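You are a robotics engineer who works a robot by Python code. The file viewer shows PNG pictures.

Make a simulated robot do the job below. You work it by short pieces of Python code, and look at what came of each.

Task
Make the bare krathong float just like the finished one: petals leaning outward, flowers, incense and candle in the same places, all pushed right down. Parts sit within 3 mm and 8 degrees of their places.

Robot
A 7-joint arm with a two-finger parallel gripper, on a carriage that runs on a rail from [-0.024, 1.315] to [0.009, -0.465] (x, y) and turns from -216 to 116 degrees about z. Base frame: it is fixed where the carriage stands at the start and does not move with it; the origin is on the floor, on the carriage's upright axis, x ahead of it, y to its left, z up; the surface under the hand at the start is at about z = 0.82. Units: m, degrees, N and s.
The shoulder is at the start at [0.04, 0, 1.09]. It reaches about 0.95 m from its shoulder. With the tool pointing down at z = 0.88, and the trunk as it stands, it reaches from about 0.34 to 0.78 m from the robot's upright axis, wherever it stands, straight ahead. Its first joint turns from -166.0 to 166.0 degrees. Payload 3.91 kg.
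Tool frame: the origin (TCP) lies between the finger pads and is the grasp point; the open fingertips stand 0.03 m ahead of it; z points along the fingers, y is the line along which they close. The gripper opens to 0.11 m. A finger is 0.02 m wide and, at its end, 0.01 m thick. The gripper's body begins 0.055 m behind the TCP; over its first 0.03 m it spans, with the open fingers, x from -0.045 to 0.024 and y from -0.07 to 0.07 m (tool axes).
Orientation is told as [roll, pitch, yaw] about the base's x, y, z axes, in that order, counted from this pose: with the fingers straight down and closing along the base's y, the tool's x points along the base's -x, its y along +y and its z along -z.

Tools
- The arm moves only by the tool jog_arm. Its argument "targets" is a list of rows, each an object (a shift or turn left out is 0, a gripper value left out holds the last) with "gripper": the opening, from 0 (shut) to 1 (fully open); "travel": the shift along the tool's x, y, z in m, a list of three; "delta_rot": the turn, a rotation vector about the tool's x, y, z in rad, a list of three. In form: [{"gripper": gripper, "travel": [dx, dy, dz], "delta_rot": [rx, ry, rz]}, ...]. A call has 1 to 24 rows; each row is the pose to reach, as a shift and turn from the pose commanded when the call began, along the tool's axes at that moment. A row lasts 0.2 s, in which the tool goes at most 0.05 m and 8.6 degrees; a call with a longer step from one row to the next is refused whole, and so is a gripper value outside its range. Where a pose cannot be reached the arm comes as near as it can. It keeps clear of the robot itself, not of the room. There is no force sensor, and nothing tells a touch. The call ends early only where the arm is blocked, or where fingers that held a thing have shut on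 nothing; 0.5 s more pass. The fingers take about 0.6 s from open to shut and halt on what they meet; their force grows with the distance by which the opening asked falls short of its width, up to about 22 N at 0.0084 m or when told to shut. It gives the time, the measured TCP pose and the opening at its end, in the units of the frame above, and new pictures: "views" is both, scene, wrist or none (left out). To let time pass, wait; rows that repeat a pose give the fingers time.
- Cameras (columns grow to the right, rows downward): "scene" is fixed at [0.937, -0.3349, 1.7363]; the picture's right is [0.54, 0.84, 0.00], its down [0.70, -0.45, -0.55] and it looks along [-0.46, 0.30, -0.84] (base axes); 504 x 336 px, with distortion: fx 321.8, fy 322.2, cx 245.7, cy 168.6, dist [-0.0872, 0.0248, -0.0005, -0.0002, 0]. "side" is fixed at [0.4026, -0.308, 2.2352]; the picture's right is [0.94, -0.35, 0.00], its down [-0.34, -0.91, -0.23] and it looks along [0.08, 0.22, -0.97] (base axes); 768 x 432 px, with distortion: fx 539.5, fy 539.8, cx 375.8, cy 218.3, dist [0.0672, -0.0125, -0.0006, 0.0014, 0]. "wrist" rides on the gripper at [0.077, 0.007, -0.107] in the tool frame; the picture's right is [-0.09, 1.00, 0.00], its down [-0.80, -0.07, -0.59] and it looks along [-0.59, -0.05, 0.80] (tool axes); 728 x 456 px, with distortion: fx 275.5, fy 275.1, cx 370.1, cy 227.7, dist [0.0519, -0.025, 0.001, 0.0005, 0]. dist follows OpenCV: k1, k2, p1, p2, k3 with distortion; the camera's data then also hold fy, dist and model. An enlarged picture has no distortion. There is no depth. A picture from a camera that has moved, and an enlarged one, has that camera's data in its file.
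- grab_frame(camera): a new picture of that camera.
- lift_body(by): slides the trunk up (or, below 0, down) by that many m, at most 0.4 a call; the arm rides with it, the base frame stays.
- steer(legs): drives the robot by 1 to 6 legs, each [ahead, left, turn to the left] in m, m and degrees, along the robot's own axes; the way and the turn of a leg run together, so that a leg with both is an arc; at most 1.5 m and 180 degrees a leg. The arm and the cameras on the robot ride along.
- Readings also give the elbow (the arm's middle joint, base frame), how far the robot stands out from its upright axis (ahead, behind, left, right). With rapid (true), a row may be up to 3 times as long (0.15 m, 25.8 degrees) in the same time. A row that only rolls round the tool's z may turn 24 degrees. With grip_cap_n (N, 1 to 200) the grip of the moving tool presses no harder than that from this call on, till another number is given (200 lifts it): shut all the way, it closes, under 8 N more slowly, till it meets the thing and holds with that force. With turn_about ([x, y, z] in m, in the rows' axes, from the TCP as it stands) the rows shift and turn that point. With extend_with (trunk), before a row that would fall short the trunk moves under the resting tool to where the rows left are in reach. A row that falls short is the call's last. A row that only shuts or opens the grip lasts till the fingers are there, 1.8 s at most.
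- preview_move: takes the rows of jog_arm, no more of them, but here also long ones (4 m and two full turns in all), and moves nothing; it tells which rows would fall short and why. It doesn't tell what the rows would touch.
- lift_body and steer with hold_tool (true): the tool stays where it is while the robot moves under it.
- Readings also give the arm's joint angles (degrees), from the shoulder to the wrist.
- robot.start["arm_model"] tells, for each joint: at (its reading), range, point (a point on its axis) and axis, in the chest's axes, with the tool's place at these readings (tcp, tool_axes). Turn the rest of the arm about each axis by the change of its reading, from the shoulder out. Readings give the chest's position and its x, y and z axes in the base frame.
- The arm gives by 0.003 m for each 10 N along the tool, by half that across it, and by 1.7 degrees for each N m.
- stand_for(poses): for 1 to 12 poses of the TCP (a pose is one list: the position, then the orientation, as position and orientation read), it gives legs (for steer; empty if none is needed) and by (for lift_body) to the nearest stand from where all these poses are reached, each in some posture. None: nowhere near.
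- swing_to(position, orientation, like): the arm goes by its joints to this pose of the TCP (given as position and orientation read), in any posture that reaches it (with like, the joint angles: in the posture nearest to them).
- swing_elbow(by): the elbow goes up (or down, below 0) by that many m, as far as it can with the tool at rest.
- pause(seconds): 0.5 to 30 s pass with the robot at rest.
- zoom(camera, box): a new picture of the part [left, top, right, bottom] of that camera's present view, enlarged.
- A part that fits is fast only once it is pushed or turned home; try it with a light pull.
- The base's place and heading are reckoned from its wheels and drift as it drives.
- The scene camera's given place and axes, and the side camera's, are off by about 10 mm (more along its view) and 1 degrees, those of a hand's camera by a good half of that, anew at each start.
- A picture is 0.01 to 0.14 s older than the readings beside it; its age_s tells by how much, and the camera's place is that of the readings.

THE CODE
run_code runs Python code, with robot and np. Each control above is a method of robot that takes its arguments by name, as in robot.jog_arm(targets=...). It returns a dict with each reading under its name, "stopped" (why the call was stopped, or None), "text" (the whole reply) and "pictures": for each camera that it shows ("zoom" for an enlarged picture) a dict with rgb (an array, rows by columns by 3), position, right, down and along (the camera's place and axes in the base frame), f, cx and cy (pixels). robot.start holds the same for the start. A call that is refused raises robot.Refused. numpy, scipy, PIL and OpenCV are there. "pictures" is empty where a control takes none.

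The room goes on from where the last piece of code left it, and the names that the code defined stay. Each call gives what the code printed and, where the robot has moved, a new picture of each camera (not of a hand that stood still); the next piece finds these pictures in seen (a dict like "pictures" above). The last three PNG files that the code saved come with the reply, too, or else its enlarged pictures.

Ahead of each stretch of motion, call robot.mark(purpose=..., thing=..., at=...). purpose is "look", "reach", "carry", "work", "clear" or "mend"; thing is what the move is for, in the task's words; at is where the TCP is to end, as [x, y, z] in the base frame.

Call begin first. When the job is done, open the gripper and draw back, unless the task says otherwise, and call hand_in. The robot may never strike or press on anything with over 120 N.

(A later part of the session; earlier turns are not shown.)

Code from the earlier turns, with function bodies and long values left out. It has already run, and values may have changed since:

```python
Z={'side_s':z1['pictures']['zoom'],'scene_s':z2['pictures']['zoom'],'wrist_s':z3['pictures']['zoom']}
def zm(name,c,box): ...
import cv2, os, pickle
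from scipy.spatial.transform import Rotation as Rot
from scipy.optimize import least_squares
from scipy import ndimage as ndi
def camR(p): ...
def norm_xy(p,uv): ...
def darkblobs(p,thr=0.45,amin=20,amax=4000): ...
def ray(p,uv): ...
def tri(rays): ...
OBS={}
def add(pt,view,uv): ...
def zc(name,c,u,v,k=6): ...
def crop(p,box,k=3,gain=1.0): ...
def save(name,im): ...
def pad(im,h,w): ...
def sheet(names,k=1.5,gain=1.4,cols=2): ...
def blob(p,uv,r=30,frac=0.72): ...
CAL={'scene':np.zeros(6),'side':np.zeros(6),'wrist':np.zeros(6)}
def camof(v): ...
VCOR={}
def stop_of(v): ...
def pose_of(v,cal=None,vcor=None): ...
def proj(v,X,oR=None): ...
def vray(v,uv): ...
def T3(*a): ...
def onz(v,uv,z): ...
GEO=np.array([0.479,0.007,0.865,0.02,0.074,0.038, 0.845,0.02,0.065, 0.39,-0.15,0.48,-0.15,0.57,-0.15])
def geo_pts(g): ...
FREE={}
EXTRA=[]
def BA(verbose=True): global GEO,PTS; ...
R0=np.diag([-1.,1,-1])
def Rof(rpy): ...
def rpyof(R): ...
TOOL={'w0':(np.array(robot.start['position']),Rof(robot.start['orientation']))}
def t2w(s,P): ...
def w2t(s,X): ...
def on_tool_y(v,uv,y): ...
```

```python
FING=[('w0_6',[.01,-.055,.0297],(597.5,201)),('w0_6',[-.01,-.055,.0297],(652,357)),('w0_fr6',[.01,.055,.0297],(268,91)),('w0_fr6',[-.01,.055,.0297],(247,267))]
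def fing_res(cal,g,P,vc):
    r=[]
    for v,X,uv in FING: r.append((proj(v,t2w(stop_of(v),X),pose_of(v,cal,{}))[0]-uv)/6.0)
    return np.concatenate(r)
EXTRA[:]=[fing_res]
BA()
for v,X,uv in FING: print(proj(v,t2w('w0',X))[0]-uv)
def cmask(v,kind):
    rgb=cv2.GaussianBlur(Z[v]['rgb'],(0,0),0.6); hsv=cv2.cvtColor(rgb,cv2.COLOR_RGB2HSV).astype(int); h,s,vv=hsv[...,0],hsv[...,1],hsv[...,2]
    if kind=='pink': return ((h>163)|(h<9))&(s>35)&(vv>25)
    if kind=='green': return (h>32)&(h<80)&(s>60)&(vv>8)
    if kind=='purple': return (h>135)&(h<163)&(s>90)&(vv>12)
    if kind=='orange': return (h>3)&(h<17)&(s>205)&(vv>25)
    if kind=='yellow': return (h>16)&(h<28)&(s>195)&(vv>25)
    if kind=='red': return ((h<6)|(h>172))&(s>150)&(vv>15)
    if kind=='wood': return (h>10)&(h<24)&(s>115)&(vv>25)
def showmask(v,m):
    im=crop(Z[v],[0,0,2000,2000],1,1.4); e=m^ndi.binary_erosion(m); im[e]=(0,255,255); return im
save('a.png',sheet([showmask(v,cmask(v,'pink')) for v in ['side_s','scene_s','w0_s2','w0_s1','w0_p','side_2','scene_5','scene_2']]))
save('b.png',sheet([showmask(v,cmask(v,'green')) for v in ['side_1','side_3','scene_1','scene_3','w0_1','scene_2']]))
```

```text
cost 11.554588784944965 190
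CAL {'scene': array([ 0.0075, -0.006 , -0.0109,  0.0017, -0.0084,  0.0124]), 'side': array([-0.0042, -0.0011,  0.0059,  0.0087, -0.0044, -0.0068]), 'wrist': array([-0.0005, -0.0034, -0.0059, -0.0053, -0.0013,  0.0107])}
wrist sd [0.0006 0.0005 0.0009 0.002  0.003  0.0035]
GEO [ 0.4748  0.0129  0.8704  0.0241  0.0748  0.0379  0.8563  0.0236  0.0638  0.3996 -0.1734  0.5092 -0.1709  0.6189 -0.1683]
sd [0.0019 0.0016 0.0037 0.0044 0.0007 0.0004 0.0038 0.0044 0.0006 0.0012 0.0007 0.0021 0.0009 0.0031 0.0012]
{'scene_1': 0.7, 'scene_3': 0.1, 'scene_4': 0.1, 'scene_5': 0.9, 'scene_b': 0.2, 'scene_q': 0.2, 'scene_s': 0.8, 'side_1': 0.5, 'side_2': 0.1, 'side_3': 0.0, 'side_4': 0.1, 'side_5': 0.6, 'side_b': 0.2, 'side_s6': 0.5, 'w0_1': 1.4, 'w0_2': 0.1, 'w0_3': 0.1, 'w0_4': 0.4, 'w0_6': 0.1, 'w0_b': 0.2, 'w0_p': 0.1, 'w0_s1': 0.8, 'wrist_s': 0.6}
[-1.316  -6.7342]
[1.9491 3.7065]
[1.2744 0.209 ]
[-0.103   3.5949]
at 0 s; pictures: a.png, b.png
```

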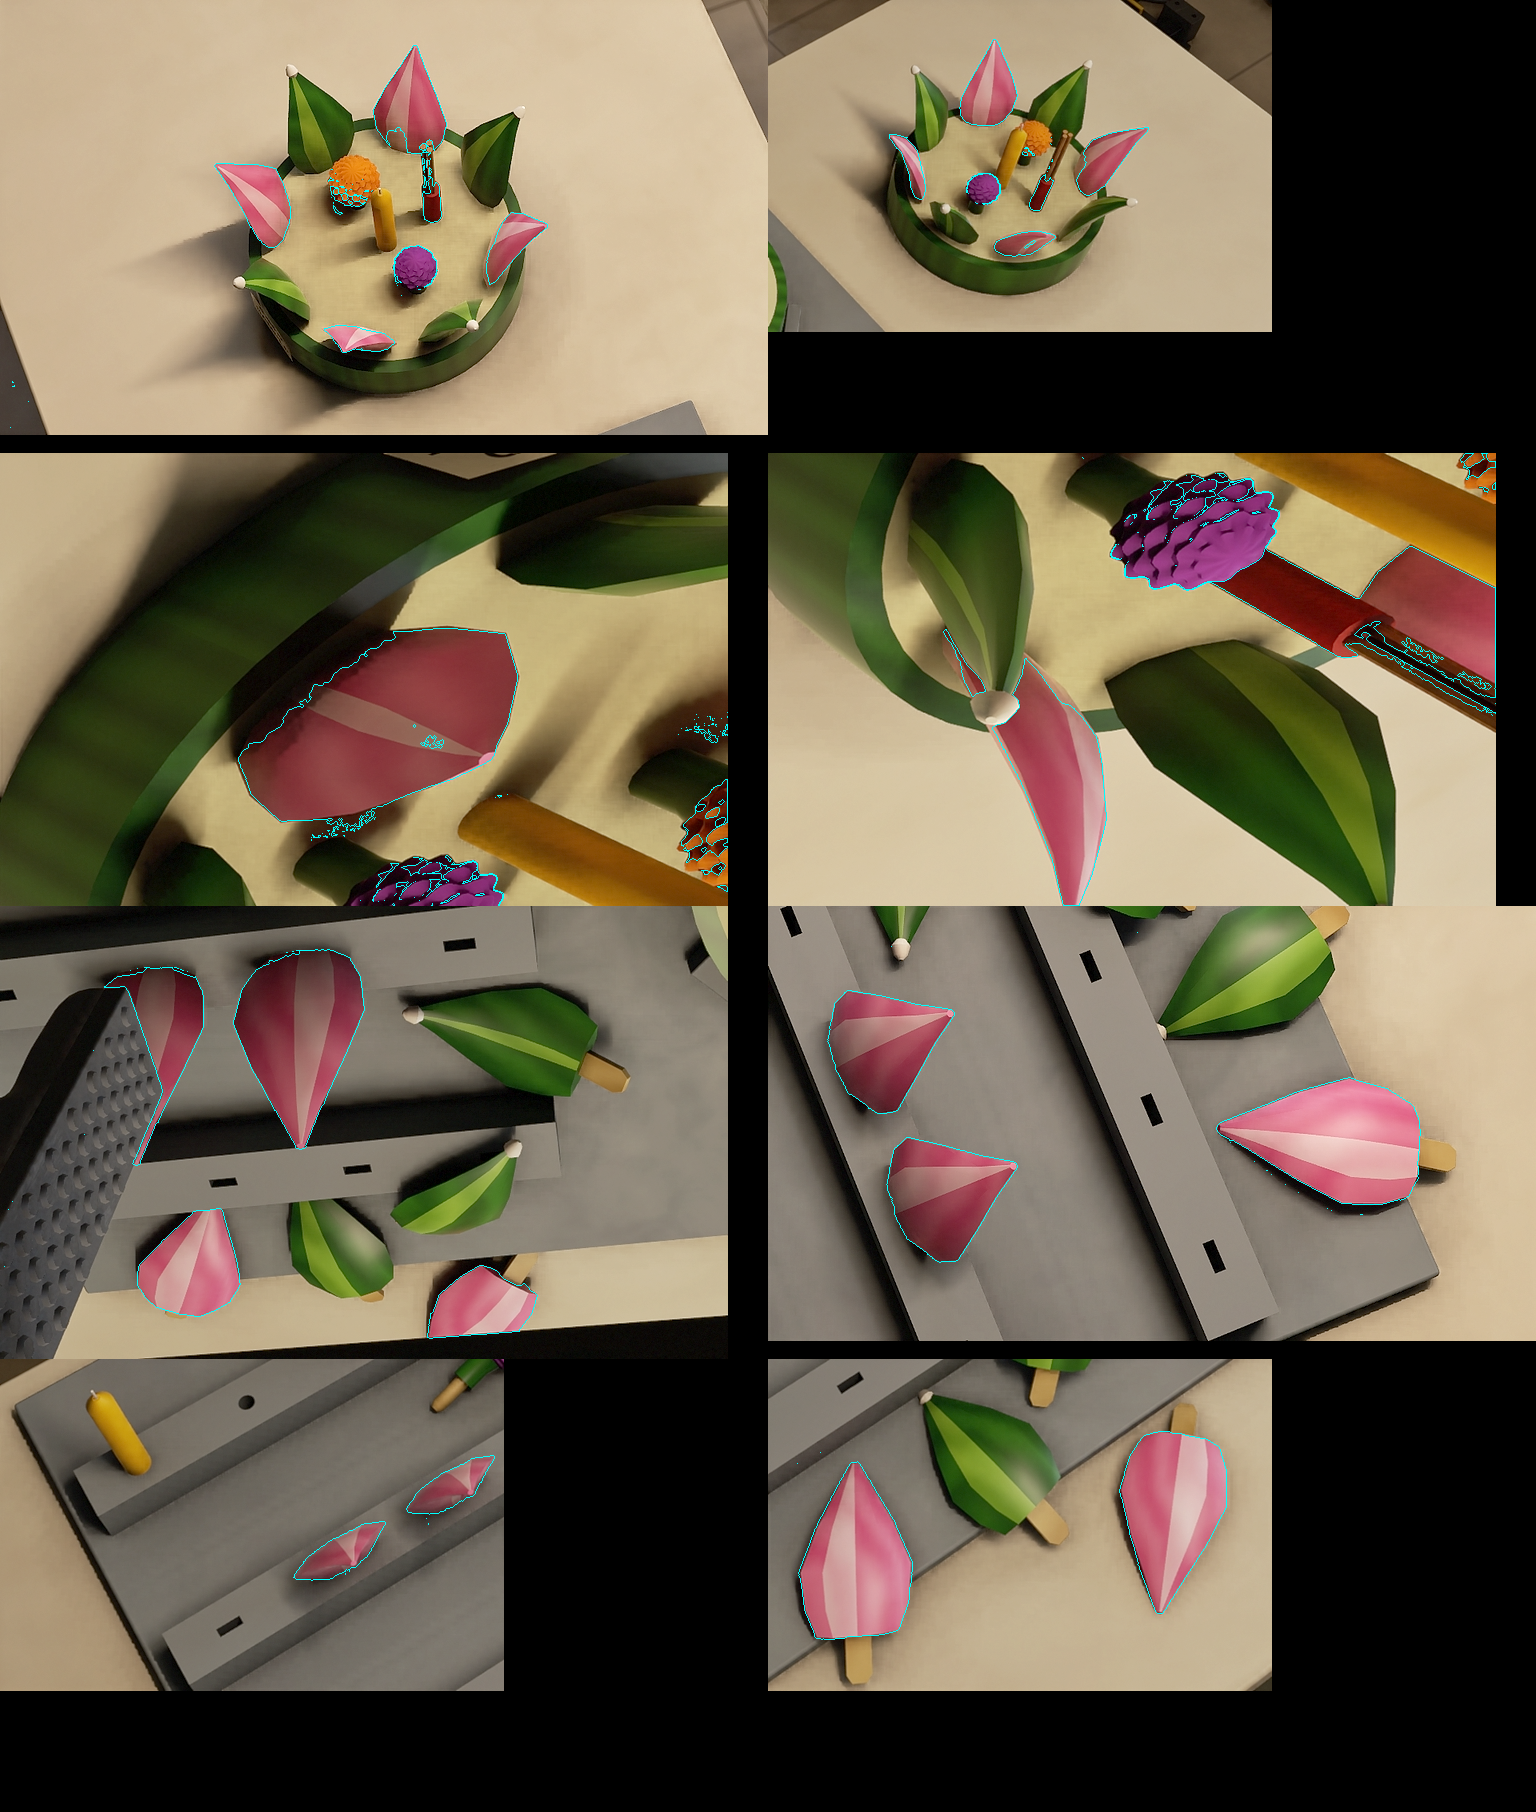

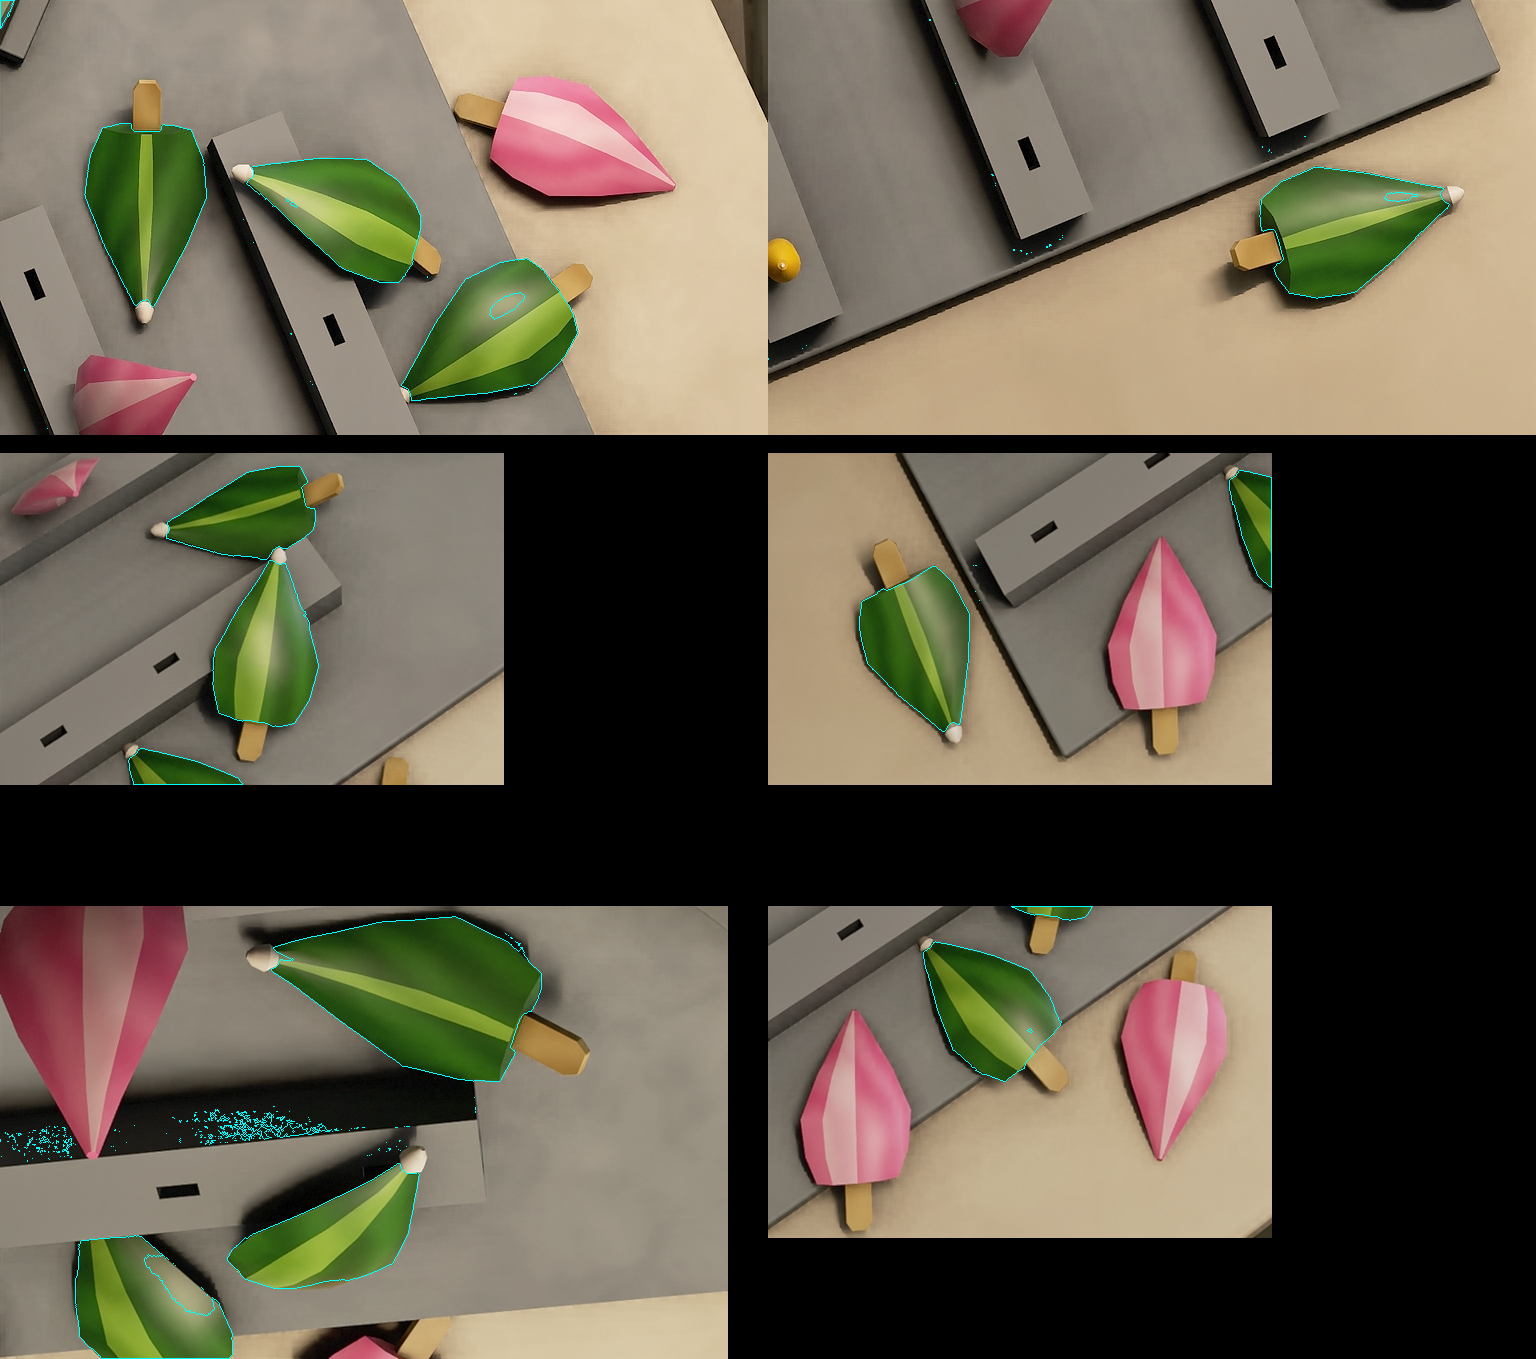

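```python
def comp(m,uv,open_=1):
    m=ndi.binary_fill_holes(ndi.binary_opening(m,iterations=open_)) if open_ else ndi.binary_fill_holes(m)
    l,n=ndi.label(m); H,W=m.shape
    u,v=int(np.clip(uv[0],0,W-1)),int(np.clip(uv[1],0,H-1)); k=l[v,u]
    if k==0:
        d,(iy,ix)=ndi.distance_transform_edt(l==0,return_indices=True); k=l[iy[v,u],ix[v,u]]
    return l==k
def labimg(v):
    p=Z[v]
    if '_lab' not in p: p['_lab']=cv2.GaussianBlur(p['rgb'].astype(np.float32),(0,0),0.7)
    return p['_lab']
def sample(im,P):
    return cv2.remap(im,P[...,0].astype(np.float32),P[...,1].astype(np.float32),cv2.INTER_LINEAR,borderMode=cv2.BORDER_REPLICATE)
def contour(v,m,n=90,gmin=5):
    cs,_=cv2.findContours(m.astype(np.uint8),cv2.RETR_EXTERNAL,cv2.CHAIN_APPROX_NONE); c=max(cs,key=len)[:,0].astype(float)
    s=ndi.gaussian_filter1d(c,2,axis=0,mode='wrap'); t=np.roll(s,-1,0)-np.roll(s,1,0); t/=np.linalg.norm(t,axis=1)[:,None]+1e-9; nn=np.c_[t[:,1],-t[:,0]]
    i=np.linspace(0,len(c)-1,min(n,len(c))).astype(int); c,nn=c[i],nn[i]
    H,W=m.shape; ok=(c[:,0]>3)&(c[:,1]>3)&(c[:,0]<W-4)&(c[:,1]<H-4); c,nn=c[ok],nn[ok]
    ts=np.arange(-3,3.01,0.25); S=sample(labimg(v),c[:,None]+ts[None,:,None]*nn[:,None])
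    g=np.linalg.norm(S[:,4:]-S[:,:-4],axis=2); k=g.argmax(1); ok=(g.max(1)>gmin)&(k>0)&(k<g.shape[1]-1)
    return (c+ts[k+2][:,None]*nn)[ok]
def sd_convex(P2,Q):
    idx=cv2.convexHull(P2.astype(np.float32),returnPoints=False)[:,0]; h=P2[idx]
    e=np.roll(h,-1,0)-h; n=np.c_[e[:,1],-e[:,0]]; n/=np.linalg.norm(n,axis=1)[:,None]+1e-12
    if ((h.mean(0)-h)*n).sum()>0: n=-n
    return (Q@n.T-(h*n).sum(1)).max(1)
# shape (mm): rings z,x,w,t ; section a1,b1,a2,a3,b3
SH=np.array([0,0,19,5, 12,2,24,6, 27,8,26,6, 44,19,16,4, 62,35,1.2,1.2, .8,.55,0,.7,.7],float)
def rings(sh):
    a1,b1,a2,a3,b3=sh[20:25]
    sec=np.array([(-1,0),(-a1,b1),(a2,1),(a3,b3),(1,.12),(1,-.12),(a3,-b3),(a2,-1),(-a1,-b1)])
    return np.array([np.c_[x+t*sec[:,0],w*sec[:,1],np.full(9,z)] for z,x,w,t in sh[:20].reshape(5,4)])*1e-3
def sd_body(v,rg,p,R,Q,oR=None):
    P=proj(v,p+rg.reshape(-1,3)@R.T,oR).reshape(5,9,2)
    return np.min([sd_convex(P[i:i+2].reshape(-1,2),Q) for i in range(4)],0)
def Rz(a): return Rot.from_euler('z',a,degrees=True).as_matrix()
def Ry(a): return Rot.from_euler('y',a,degrees=True).as_matrix()
def Rx(a): return Rot.from_euler('x',a,degrees=True).as_matrix()
def rv(x): return Rot.from_rotvec(x).as_matrix()
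sc=(FREE['SS']+FREE['SN']+FREE['SE']+FREE['SW'])/4; sc[2]=FREE['Swick'][2]-(FREE['wick'][2]-GEO[6]); d=FREE['SE']-FREE['SW']; syaw=np.degrees(np.arctan2(d[1],d[0])); print(sc,syaw,np.linalg.norm(d)/2,FREE['SE'][2]-sc[2])
def spose(sc,syaw,a): R=Rz(syaw+a); return sc+R[:,0]*GEO[4],R
items=[]
def mid(p,R): return p+R@np.array([.01,0,.028])
for a,vs in {45:['side_s6','scene_s'],135:['side_s6','scene_s'],225:['side_s','scene_s','w0_s2'],315:['side_s6','scene_s']}.items():
    for v in vs:
        items.append((('S',a),v,contour(v,comp(cmask(v,'pink'),proj(v,mid(*spose(sc,syaw,a)))[0]))))
PP={'P1':(PTS['B2'],Rz(1.4)),'P2':(PTS['B3'],Rz(1.4))}
def lying(tab,tip,up):
    a=np.array([.035,0,.062+.022]); a/=np.linalg.norm(a); d=tip-tab; d/=np.linalg.norm(d)
    y=np.cross(d,[0,0,up]); y/=np.linalg.norm(y)
    R=np.c_[d,y,np.cross(d,y)]@np.c_[a,[0,1,0],np.cross(a,[0,1,0])].T
    return tab+R[:,2]*.022,R
ends={'P3':(T3(('side_2',(688,251)),('scene_3',(398,300))),T3(('side_2',(450,222)),('scene_3',(393,84))),-1),
'P4':(T3(('side_1',(455,106)),('scene_2',(416,45))),T3(('side_1',(675,186)),('scene_2',(392,254))),-1),
'G1':(T3(('side_1',(148,81)),('scene_1',(342,28)),('w0_1',(587,156))),(FREE['G1t'],0),1),
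'G2':(T3(('side_1',(437,268)),('scene_1',(248,307))),(FREE['G2t'],0),-1),
'G3':(T3(('side_1',(588,272)),('scene_2',(296,180))),T3(('side_1',(402,396)),('scene_2',(158,38))),-1),
'G4':(T3(('side_3',(464,256)),('scene_3',(116,88))),(FREE['G4t'],0),1)}
for k,(a,b,u) in ends.items():
    print(k,a,b,np.linalg.norm(a[0]-b[0])); PP[k]=lying(a[0],b[0],u)
for k,vs in {'P1':['side_2','scene_5','w0_p'],'P2':['side_2','scene_5'],'P3':['side_2','scene_3','w0_p'],'P4':['side_1','scene_2']}.items():
    for v in vs: items.append((k,v,contour(v,comp(cmask(v,'pink'),proj(v,mid(*PP[k]))[0]))))
keys=['P1','P2','P3','P4']; SH0=SH.copy(); OR={v:pose_of(v) for v in Z}
def unp(x):
    po={k:(PP[k][0]+x[29+6*i:32+6*i]*1e-3,rv(x[32+6*i:35+6*i]*.02)@PP[k][1]) for i,k in enumerate(keys)}
    for a in (45,135,225,315): po[('S',a)]=spose(sc+x[25:28]*1e-3,syaw+x[28],a)
    return x[:25],po
def res(x):
    sh,po=unp(x); rg=rings(sh)
    return np.concatenate([sd_body(v,rg,*po[k],Q,OR[v])*(0.4 if v=='w0_s2' else 1) for k,v,Q in items]+[(sh-SH0)*np.r_[30,[.3]*19,[3]*5]])
import time; t0=time.time()
s=least_squares(res,np.r_[SH,np.zeros(28)],loss='soft_l1',f_scale=.7,max_nfev=30,diff_step=None); s=least_squares(res,s.x,loss='cauchy',f_scale=.5,max_nfev=25)
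SH,po=unp(s.x); print(time.time()-t0,np.median(np.abs(s.fun))); print(SH[:20].reshape(5,4),SH[20:],s.x[25:29])
for k in keys: PP[k]=po[k]; print(k,po[k][0],po[k][1].T.ravel())
print(PTS['B2'],PTS['B3'])
```

```text
[0.5395 0.3273 0.8591] 13.547961248609326 0.10979634998338426 0.06987026703335597
P3 (array([ 0.7393, -0.3584,  0.8289]), [np.float64(0.00023691161910283033), np.float64(0.00023691161910294417)]) (array([ 0.6494, -0.3124,  0.8308]), [np.float64(0.00011007859901411908), np.float64(0.00011007859901433062)]) 0.10101875816882519
P4 (array([ 0.7126, -0.1579,  0.8205]), [np.float64(0.00025640300511523196), np.float64(0.00025640300511521114)]) (array([ 0.7891, -0.2236,  0.8192]), [np.float64(8.611586563260462e-05), np.float64(8.611586563254675e-05)]) 0.10089759663620772
G1 (array([ 0.5858, -0.1057,  0.8545]), [np.float64(0.0006037167691665263), np.float64(7.879937983845063e-05), np.float64(0.0005350049299104483)]) (array([ 0.5502, -0.1967,  0.8392]), 0) 0.09891008473895002
G2 (array([ 0.6761, -0.2211,  0.8305]), [np.float64(0.0005581127806767309), np.float64(0.0005581127806768187)]) (array([ 0.6073, -0.1582,  0.8663]), 0) 0.09989697692588576
G3 (array([ 0.7368, -0.245 ,  0.828 ]), [np.float64(0.0004537840350956404), np.float64(0.000453784035095679)]) (array([ 0.641 , -0.2666,  0.832 ]), [np.float64(0.00027940313781601864), np.float64(0.00027940313781591754)]) 0.09833637612543092
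G4 (array([ 0.5782, -0.4293,  0.8408]), [np.float64(0.00017783635309029264), np.float64(0.0001778363530902959)]) (array([ 0.6751, -0.4395,  0.8275]), 0) 0.09835898120995841
8.831762552261353 0.26514341330575775
[[ 0.0035 -0.068  18.9668  6.0984]
 [11.9747  1.8595 23.9619  0.0069]
 [28.3128  6.9156 25.9859  6.5778]
 [47.5844 16.2705 17.2357  3.1574]
 [72.4499 35.4993  1.2672  1.1585]] [0.8122 0.5914 0.0307 0.8116 0.5686] [-0.0837 -0.0348 -0.5583 -0.0258]
P1 [ 0.511  -0.2346  0.8563] [ 0.9989  0.0202 -0.0426 -0.0202  0.9998  0.0006  0.0426  0.0002  0.9991]
P2 [ 0.5126 -0.2983  0.8563] [ 0.999   0.0192 -0.0396 -0.0192  0.9998  0.0019  0.0396 -0.0011  0.9992]
P3 [ 0.721  -0.349   0.8345] [-0.403   0.1176 -0.9076 -0.4566 -0.8853  0.088  -0.7931  0.4499  0.4105]
P4 [ 0.7288 -0.1706  0.8276] [ 0.2631 -0.2299 -0.937   0.6653  0.7466  0.0037  0.6987 -0.6244  0.3493]
[ 0.5107 -0.2346  0.8563] [ 0.5122 -0.2984  0.8563]
at 0 s; pictures: none, as the robot has not moved
```

```python
TB=np.array([20.,5.75,2.1,3.5,3.5,1.0]) # length, half w, half t, chamfer length, end half w, end half t
def tabpts(tb=None):
    L,w,t,c,w2,t2=(TB if tb is None else tb)
    return np.array([(sx*tt,sy*ww,z) for tt,ww,z in ((t,w,0),(t,w,-L+c),(t2,w2,-L)) for sx,sy in ((1,1),(1,-1),(-1,-1),(-1,1))])*1e-3
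def sd_tab(v,tp,p,R,Q,oR=None): return sd_convex(proj(v,p+tp@R.T,oR),Q)
def woodmask(v):
    hsv=cv2.cvtColor(cv2.GaussianBlur(Z[v]['rgb'],(0,0),0.6),cv2.COLOR_RGB2HSV).astype(int)
    return (hsv[...,0]>10)&(hsv[...,0]<24)&(hsv[...,1]>135)&(hsv[...,2]>14)
VW={'P1':['side_2','scene_5','w0_p'],'P2':['side_2','scene_5'],'P3':['side_2','scene_3','w0_p'],'P4':['side_1','scene_2'],
    'G1':['side_1','scene_1','w0_1'],'G2':['side_1','scene_1','w0_1'],'G3':['side_1','scene_2'],'G4':['side_3','scene_3']}
items=[it for it in items if it[0] not in ('G1','G2','G3','G4')]; titems=[]
for k in ['G1','G2','G3','G4']:
    a,b,u=ends[k]
    for v in VW[k]: items.append((k,v,contour(v,comp(cmask(v,'green'),proj(v,mid(*PP[k]))[0]))))
for k in ['P3','P4','G1','G2','G3','G4']:
    for v in VW[k]:
        if v.startswith('w0') and k!='G1': continue
        p,R=PP[k]; Q=contour(v,comp(woodmask(v),proj(v,p-R[:,2]*.012)[0]),50)
        a,b=proj(v,np.array([p,p-R[:,2]*.02])); tt=(Q-a)@(b-a)/np.sum((b-a)**2)
        titems.append((k,v,Q[tt>.35]))
BUD={'G1':OBS['G1t'],'G2':OBS['G2t'],'G4':OBS['G4t']}
keys=['P1','P2','P3','P4','G1','G2','G3','G4']; SH[7]=6.5; SH0=SH.copy(); sc=sc+s.x[25:28]*1e-3
def unp(x):
    po={k:(PP[k][0]+x[55+6*i:58+6*i]*1e-3,rv(x[58+6*i:61+6*i]*.02)@PP[k][1]) for i,k in enumerate(keys)}
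    for a in (45,135,225,315): po[('S',a)]=spose(sc+x[25:28]*1e-3,syaw+x[28],a)
    return x[:25],x[:25]+np.r_[x[29:49],np.zeros(5)],x[49:55],po
def res(x):
    sh,shg,tb,po=unp(x); rg={'P':rings(sh),'S':rings(sh),'G':rings(shg)}; tp=tabpts(tb)
    bud=np.array([.1098-GEO[4],0,FREE['SE'][2]-sc[2]-x[27]*1e-3])
    r=[sd_body(v,rg[k[0]],*po[k],Q,OR[v])*(0.4 if v=='w0_s2' else 1) for k,v,Q in items]
    r+=[sd_tab(v,tp,*po[k],Q,OR[v]) for k,v,Q in titems]
    r+=[(proj(v,po[k][0]+po[k][1]@bud,OR[v])[0]-uv) for k in BUD for v,uv in BUD[k].items()]*3
    return np.concatenate(r+[(sh-SH0)*np.r_[30,[.3]*19,[3]*5],x[29:49]*.7,[(sh[7]-(sh[3]+sh[11])/2)*1]*5,(tb-TB)*.3])
t0=time.time()
s=least_squares(res,np.r_[SH,np.zeros(24),TB,np.zeros(48)],loss='soft_l1',f_scale=.7,max_nfev=15); s=least_squares(res,s.x,loss='cauchy',f_scale=.5,max_nfev=12)
SH,SHG,TB,po=unp(s.x); print(time.time()-t0,np.median(np.abs(s.fun))); print(SH[:20].reshape(5,4),SH[20:],s.x[25:29]); print(SHG[:20].reshape(5,4),TB)
for k in keys: PP[k]=po[k]; print(k,po[k][0],po[k][1].T.ravel())
RG={'P':rings(SH),'G':rings(SHG)}
for k in keys:
    p,R=PP[k]; print(k,'lowest body',(p+RG[k[0]]@R.T)[...,2].min(1),'tab',(p+tabpts()@R.T)[:,2].min(),'widest',(p+RG[k[0]][2,[2,7]]@R.T).ravel())
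```

```text
10.379393815994263 0.24319377204653847
[[ 0.0034 -0.0586 18.9748  6.1114]
 [11.7895  1.842  23.932  -0.0114]
 [28.2453  6.9003 25.9813  6.5784]
 [46.8713 15.8844 17.5901  3.1688]
 [72.462  35.4992  1.2554  1.1324]] [0.8091 0.5918 0.0325 0.817  0.567 ] [ 0.003  -0.0828  0.2033 -0.0228]
[[ 0.0565 -0.1485 18.9654  6.0247]
 [12.136   1.9911 24.0171  0.5113]
 [27.9444  6.8515 25.9665  6.2195]
 [46.4948 16.0878 17.6803  3.2057]
 [73.3223 35.2372  0.7958  0.4373]] [21.5807  5.8492  1.8139  3.6702  3.2641  2.1045]
P1 [ 0.511  -0.2346  0.8563] [ 0.9989  0.0202 -0.043  -0.0202  0.9998  0.0005  0.043   0.0003  0.9991]
P2 [ 0.5126 -0.2983  0.8563] [ 0.999   0.019  -0.0399 -0.0189  0.9998  0.0019  0.0399 -0.0011  0.9992]
P3 [ 0.7211 -0.3489  0.8346] [-0.4004  0.1173 -0.9088 -0.4564 -0.8855  0.0867 -0.7946  0.4495  0.4081]
P4 [ 0.7288 -0.1707  0.8275] [ 0.2638 -0.2332 -0.936   0.6646  0.7472  0.0011  0.6991 -0.6223  0.3521]
G1 [ 0.5791 -0.1239  0.8442] [-0.2465 -0.4455  0.8607 -0.925   0.373  -0.0719 -0.289  -0.8139 -0.5041]
G2 [ 0.6649 -0.2079  0.8461] [-0.6604  0.2304 -0.7147 -0.5705 -0.7728  0.278  -0.4882  0.5913  0.6418]
G3 [ 0.7168 -0.2496  0.8353] [-0.3967 -0.0513 -0.9165  0.2192 -0.9748 -0.0403 -0.8914 -0.2169  0.398 ]
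G4 [ 0.5972 -0.4326  0.8316] [ 0.4982  0.0188  0.8668 -0.0833 -0.9941  0.0695  0.863  -0.1069 -0.4937]
P1 lowest body [0.8561 0.868  0.884  0.9023 0.9271] tab 0.834675470699288 widest [ 0.5188 -0.2085  0.8843  0.5199 -0.2604  0.8842]
P2 lowest body [0.8561 0.868  0.884  0.9024 0.9273] tab 0.8346605369484971 widest [ 0.5203 -0.2722  0.8843  0.5213 -0.3241  0.8842]
P3 lowest body [0.8289 0.8357 0.8336 0.8361 0.8309] tab 0.8236085829582998 widest [ 0.6839 -0.3584  0.8419  0.7076 -0.3124  0.8374]
P4 lowest body [0.8218 0.8299 0.8248 0.8262 0.8187] tab 0.8179239528311154 widest [ 0.7677 -0.1705  0.8308  0.7332 -0.2093  0.8308]
G1 lowest body [0.8389 0.8381 0.8306 0.8316 0.8372] tab 0.8422105571805724 widest [ 0.5452 -0.1401  0.8343  0.5933 -0.1594  0.838 ]
G2 lowest body [0.8397 0.8458 0.8514 0.8595 0.8676] tab 0.829845393815558 widest [ 0.6318 -0.2098  0.8662  0.6614 -0.1697  0.8518]
G3 lowest body [0.8299 0.8374 0.8344 0.8361 0.8318] tab 0.8246978568985583 widest [ 0.6948 -0.2813  0.839   0.6834 -0.2307  0.8411]
G4 lowest body [0.8262 0.8257 0.8183 0.8196 0.8256] tab 0.8296220958891585 widest [ 0.6227 -0.4613  0.8257  0.627  -0.4097  0.8221]
at 0 s; pictures: none, as the robot has not moved
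```

```python
SH[7]=6.4; SHG[7]=6.3; TB[:]=[21.8,5.9,2.0,3.8,3.2,1.0]
RG={'P':rings(SH),'G':rings(SHG)}
def draw_lines(im,v,lines,k=1,off=(0,0),col=(0,255,255),closed=False):
    for L in lines:
        P=((proj(v,L)-off+.5)*k-.5)*16
        if np.abs(P).max()<1e6: cv2.polylines(im,[P.astype(np.int32)],closed,col,1,cv2.LINE_AA,4)
def petal_lines(kind,p,R):
    rg=p+RG[kind]@R.T; tp=(p+tabpts()@R.T).reshape(3,4,3)
    return [np.r_[r,r[:1]] for r in rg[[0,2]]]+[rg[:,j] for j in (0,2,7,4,5)]+[np.r_[r,r[:1]] for r in tp[[2]]]+[tp[:,j] for j in range(4)]
def overlay(v,lines,k=2,box=None,gain=1.4):
    if box is None:
        P=np.vstack([proj(v,L) for L in lines]); box=np.r_[P.min(0)-15,P.max(0)+15].astype(int); box[:2]=np.maximum(box[:2],0)
    im=np.ascontiguousarray(crop(Z[v],box,k,gain)); draw_lines(im,v,lines,k,box[:2]); return im
ims=[overlay(v,petal_lines(k[0],*PP[k]),1.8 if v!='w0_1' else 1.2) for k,v in [('G1','w0_1'),('G1','scene_1'),('G2','w0_1'),('G2','scene_1'),('G3','scene_2'),('P3','scene_3'),('P4','side_1'),('G4','side_3'),('P2','scene_5')]]
save('a.png',sheet(ims,cols=3))
L=sum([petal_lines('P' if a%90 else 'G',*spose(sc,syaw,a)) for a in range(0,360,45)],[])
for a in (0,90,270): q=sc+Rz(syaw+a)[:,0]*GEO[5]; L.append(np.array([q,q+[0,0,.05]]))
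save('b.png',overlay('w0_s1',L,2,[0,0,728,453])); save('c.png',overlay('scene_s',L,4))
```

```text
at 0 s; pictures: a.png, b.png, c.png
```

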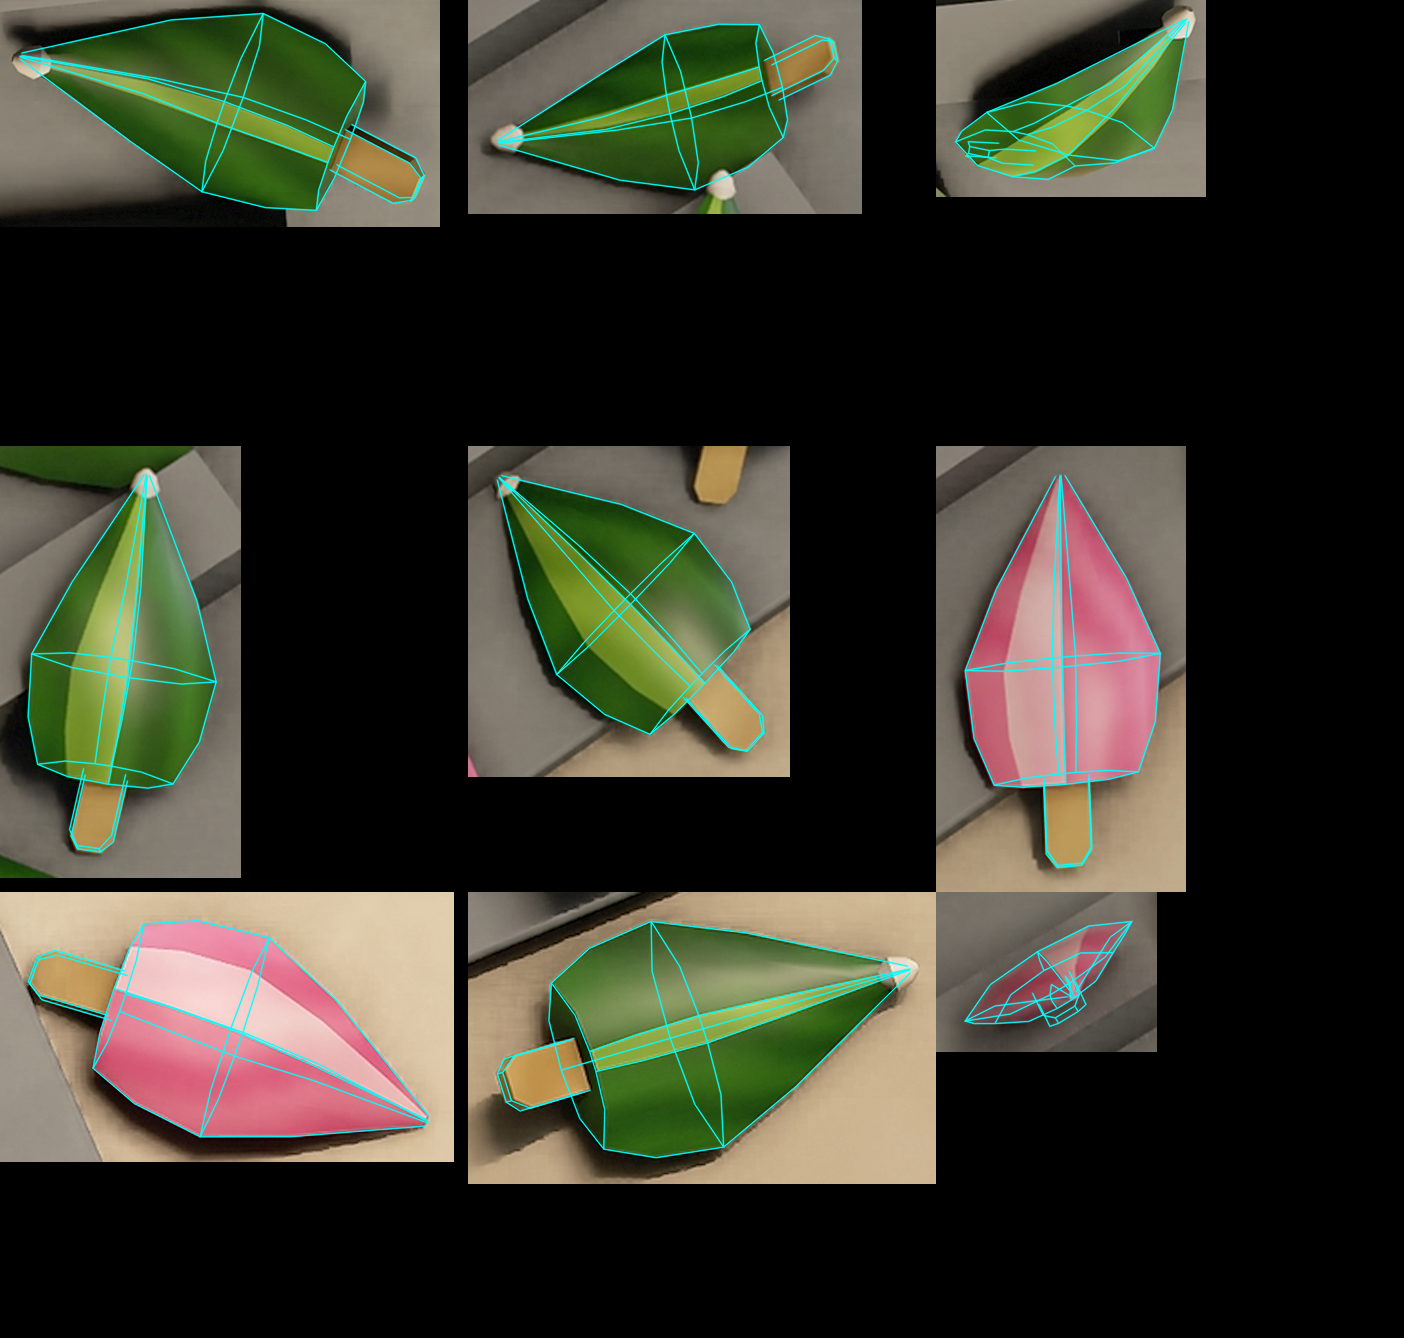

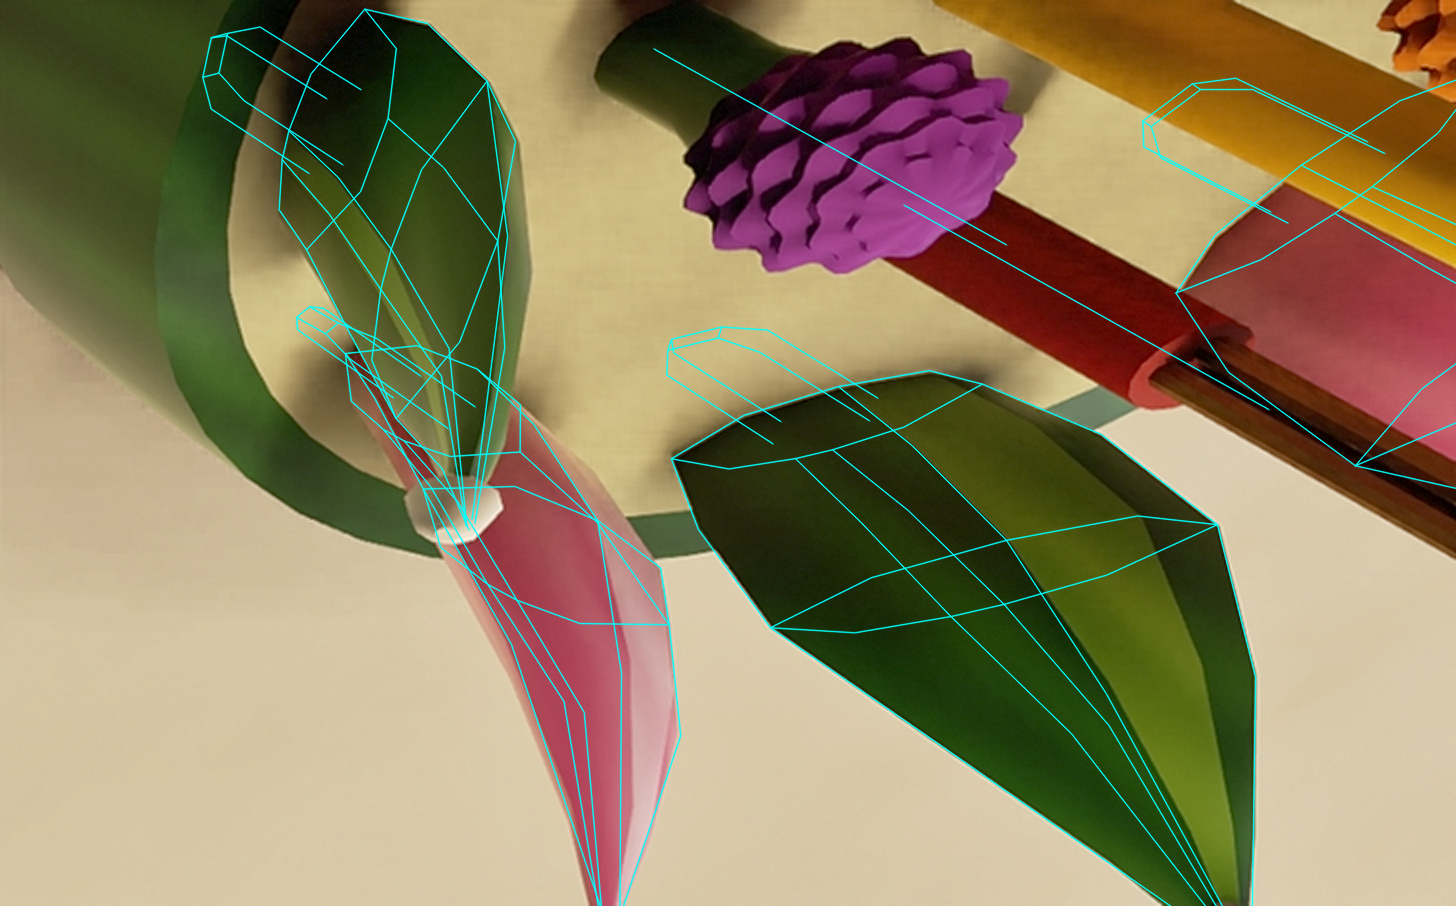

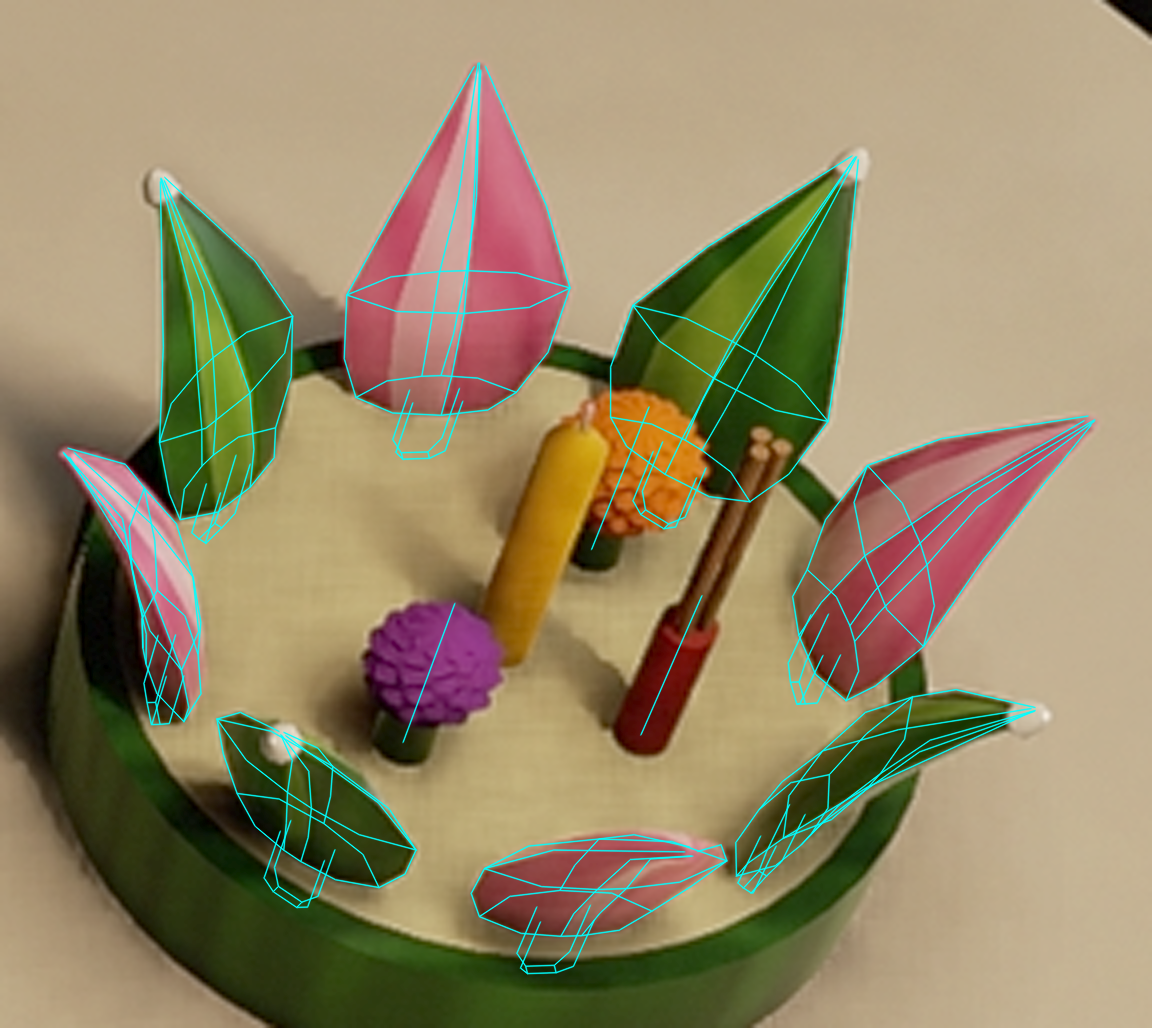

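```python
SH[:20]=[0,0,19,6, 12,1.9,24,6.5, 28.1,6.9,26,6.3, 47,16.1,17.6,4.5, 72.4,35.5,1.25,1.2]; SH[20:]=[.81,.59,0,.81,.59]
RG={'P':rings(SH),'G':rings(SH)}
def ball(kind,vs):
    rs=[];rad=[]
    for v,uv in vs:
        m=comp(ndi.binary_closing(cmask(v,kind),iterations=2),uv); ys,xs=np.nonzero(m); rs.append((v,(xs.mean(),ys.mean()))); rad.append(np.sqrt(len(xs)/np.pi)/Z[v]['f'])
    X,e=T3(*rs); return X,np.array(e),[r*np.linalg.norm(X-pose_of(v)[0]) for r,(v,_) in zip(rad,vs)]
print('purple',ball('purple',[('side_4',(556,155)),('scene_4',(352,244)),('w0_3',(525,285))]))
print('orange',ball('orange',[('side_4',(212,250)),('scene_4',(245,52))]))
print('S purple',ball('purple',[('side_s6',(110+786/2.5,780/2.5)),('scene_s',(215,189))])[0]-sc)
print('S orange',ball('orange',[('side_s6',(110+556/2.5,450/2.5)),('scene_s',(270,138))])[0]-sc)
print('purple peg',T3(('side_4',(922/1.5,388/1.5)),('scene_4',((1185-756)/1.5,(964-498)/1.5)),('w0_3',(338,783-453))))
print('orange peg',T3(('side_4',(450/1.5,246/1.5)),('scene_4',((1232-756)/1.5,(630-498)/1.5)),('w0_5',(476,1204-906))))
print('purple sh',T3(('side_4',(888/1.5,322/1.5)),('scene_4',((1230-756)/1.5,(921-498)/1.5)),('w0_3',(413,766-453))))
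print('orange sh',T3(('side_4',(396/1.5,301/1.5)),('scene_4',((1188-756)/1.5,(609-498)/1.5)),('w0_5',(423,1088-906))))
print('incense top',T3(('side_4',(783/1.5,499/1.5)),('scene_4',((1004-756)/1.5,(714-498)/1.5)),('w0_3',(82.5,775-453))))
print('incense sleeve top',T3(('scene_4',((1038-756)/1.5,(806-498)/1.5)),('w0_3',(154,671-453))), PTS['A2'],PTS['A4'],FREE['wick'])
zr=GEO[6]
print('rack C corners',onz('side_1',(214,142),zr),onz('side_1',(281,112),zr),onz('side_3',(501,137),zr),onz('side_3',(571,108),zr))
print('rack B corners',onz('side_4',(978/1.5,83/1.5),zr),onz('side_4',(1081/1.5,40/1.5),zr),onz('side_3',(254,239),zr))
print('rack A',onz('w0_3',(595,487-453),zr),onz('w0_3',(611,638-453),zr))
print('mat corner',T3(('side_2',(669,367)),('scene_3',(446/1.5,(948-498)/1.5))), 'mat c2',T3(('scene_5',(24/1.5,(1066-996)/1.5)),('w0_q',(6,151))))
print('mat c3',onz('side_b',(21,115),.83))
print('table edge',onz('side_4',(222/1.5,122/1.5),.818),onz('side_4',(408/1.5,650/1.5),.818))
Z['side_0']=robot.start['pictures']['side'];Z['scene_0']=robot.start['pictures']['scene'];Z['w0_0']=robot.start['pictures']['wrist']
print('table corners',[onz('side_0',uv,.818) for uv in [(223,55),(591,407),(402,0)]])
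print('blocks',[T3(('side_b',a),('scene_b',b))[0] for a,b in [((578,269),(251,283)),((550,335),(192,292)),((493,67),(398,161))]])
print('float rim',np.linalg.norm(onz('side_b',(557,213),GEO[2])-GEO[:3]))
print('cam housing',[w2t('w0',onz('side_4',(u/1.5,v/1.5),z)) for u,v,z in [(68,176,1.25),(222,152,1.25),(68,176,1.23)]])
print('green body',[w2t('w0',T3(('side_4',(a[0]/1.5,a[1]/1.5)),('scene_g',(b[0]/2.5,b[1]/2.5)))[0]) for a,b in [((530,275),(362,440)),((745,210),(425,560))]])
r=robot.preview_move(targets=[{'travel':[-0.13,-0.09,0.2],'delta_rot':[0,0,0]}]); print(r['text'],r.keys())
```

```text
purple (array([ 0.4405, -0.1663,  0.8454]), array([0.0004, 0.0003, 0.0003]), [np.float64(0.012573249307173705), np.float64(0.012324440386560751), np.float64(0.013218535433827987)])
orange (array([ 0.2883, -0.1544,  0.8369]), array([0.0002, 0.0002]), [np.float64(0.015521531294764425), np.float64(0.015477749090135016)])
S purple [ 0.0091 -0.0366  0.0289]
S orange [-0.0068  0.0306  0.0336]
purple peg (array([ 0.4498, -0.2157,  0.8327]), [np.float64(0.0008313158657748301), np.float64(0.0005942107792421302), np.float64(0.0005618728994241632)])
orange peg (array([ 0.3366, -0.1326,  0.8407]), [np.float64(3.125448068757306e-05), np.float64(0.0001633312585697904), np.float64(0.00014820248462407522)])
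purple sh (array([ 0.4463, -0.195 ,  0.8377]), [np.float64(0.00042279003468895183), np.float64(0.0010781727454818378), np.float64(0.0006577073538192355)])
orange sh (array([ 0.3166, -0.1415,  0.8379]), [np.float64(0.0004563340525184166), np.float64(0.00013092991202190974), np.float64(0.00038230195103131147)])
incense top (array([ 0.4011, -0.2372,  0.956 ]), [np.float64(0.0005067438203461149), np.float64(0.0004172288091147487), np.float64(0.00010290887044982975)])
incense sleeve top (array([ 0.401 , -0.2369,  0.896 ]), [np.float64(0.0001461325072085156), np.float64(0.00014613250720859323)]) [ 0.4011 -0.2372  0.8563] [ 0.4041 -0.3647  0.8563] [ 0.404  -0.3647  0.9377]
rack C corners [ 0.6024 -0.1408  0.8563] [ 0.634  -0.1387  0.8563] [ 0.6082 -0.3901  0.8563] [ 0.6394 -0.3893  0.8563]
rack B corners [ 0.4927 -0.1427  0.8563] [ 0.5244 -0.1413  0.8563] [ 0.4989 -0.3926  0.8563]
rack A [ 0.3831 -0.1436  0.8563] [ 0.4149 -0.1432  0.8563]
mat corner (array([ 0.7129, -0.399 ,  0.8283]), [np.float64(0.00024602373002955585), np.float64(0.0002460237300294328)]) mat c2 (array([ 0.3164, -0.4087,  0.8284]), [np.float64(0.00021159061017710087), np.float64(0.000211590610177003)])
mat c3 [0.3035 0.1476 0.83  ]
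table edge [ 0.2851 -0.073   0.818 ] [ 0.2873 -0.2333  0.818 ]
table corners [array([0.2697, 0.6325, 0.818 ]), array([ 0.845 , -0.6007,  0.818 ]), array([0.8181, 0.6226, 0.818 ])]
blocks [array([ 0.5658, -0.0485,  0.8603]), array([ 0.5399, -0.0766,  0.8379]), array([0.5597, 0.0697, 0.9   ])]
float rim 0.09516321589871998
cam housing [array([[ 0.1026, -0.0004, -0.1143]]), array([[ 0.072 , -0.0065, -0.1143]]), array([[ 0.1049,  0.0029, -0.0943]])]
green body [array([[ 0.0227, -0.0508, -0.0963]]), array([[-0.0228, -0.0546, -0.0971]])]
every row is in reach dict_keys(['stopped', 'text', 'every row is in reach', 'pictures'])
at 0 s; pictures: scene, wrist, side
```

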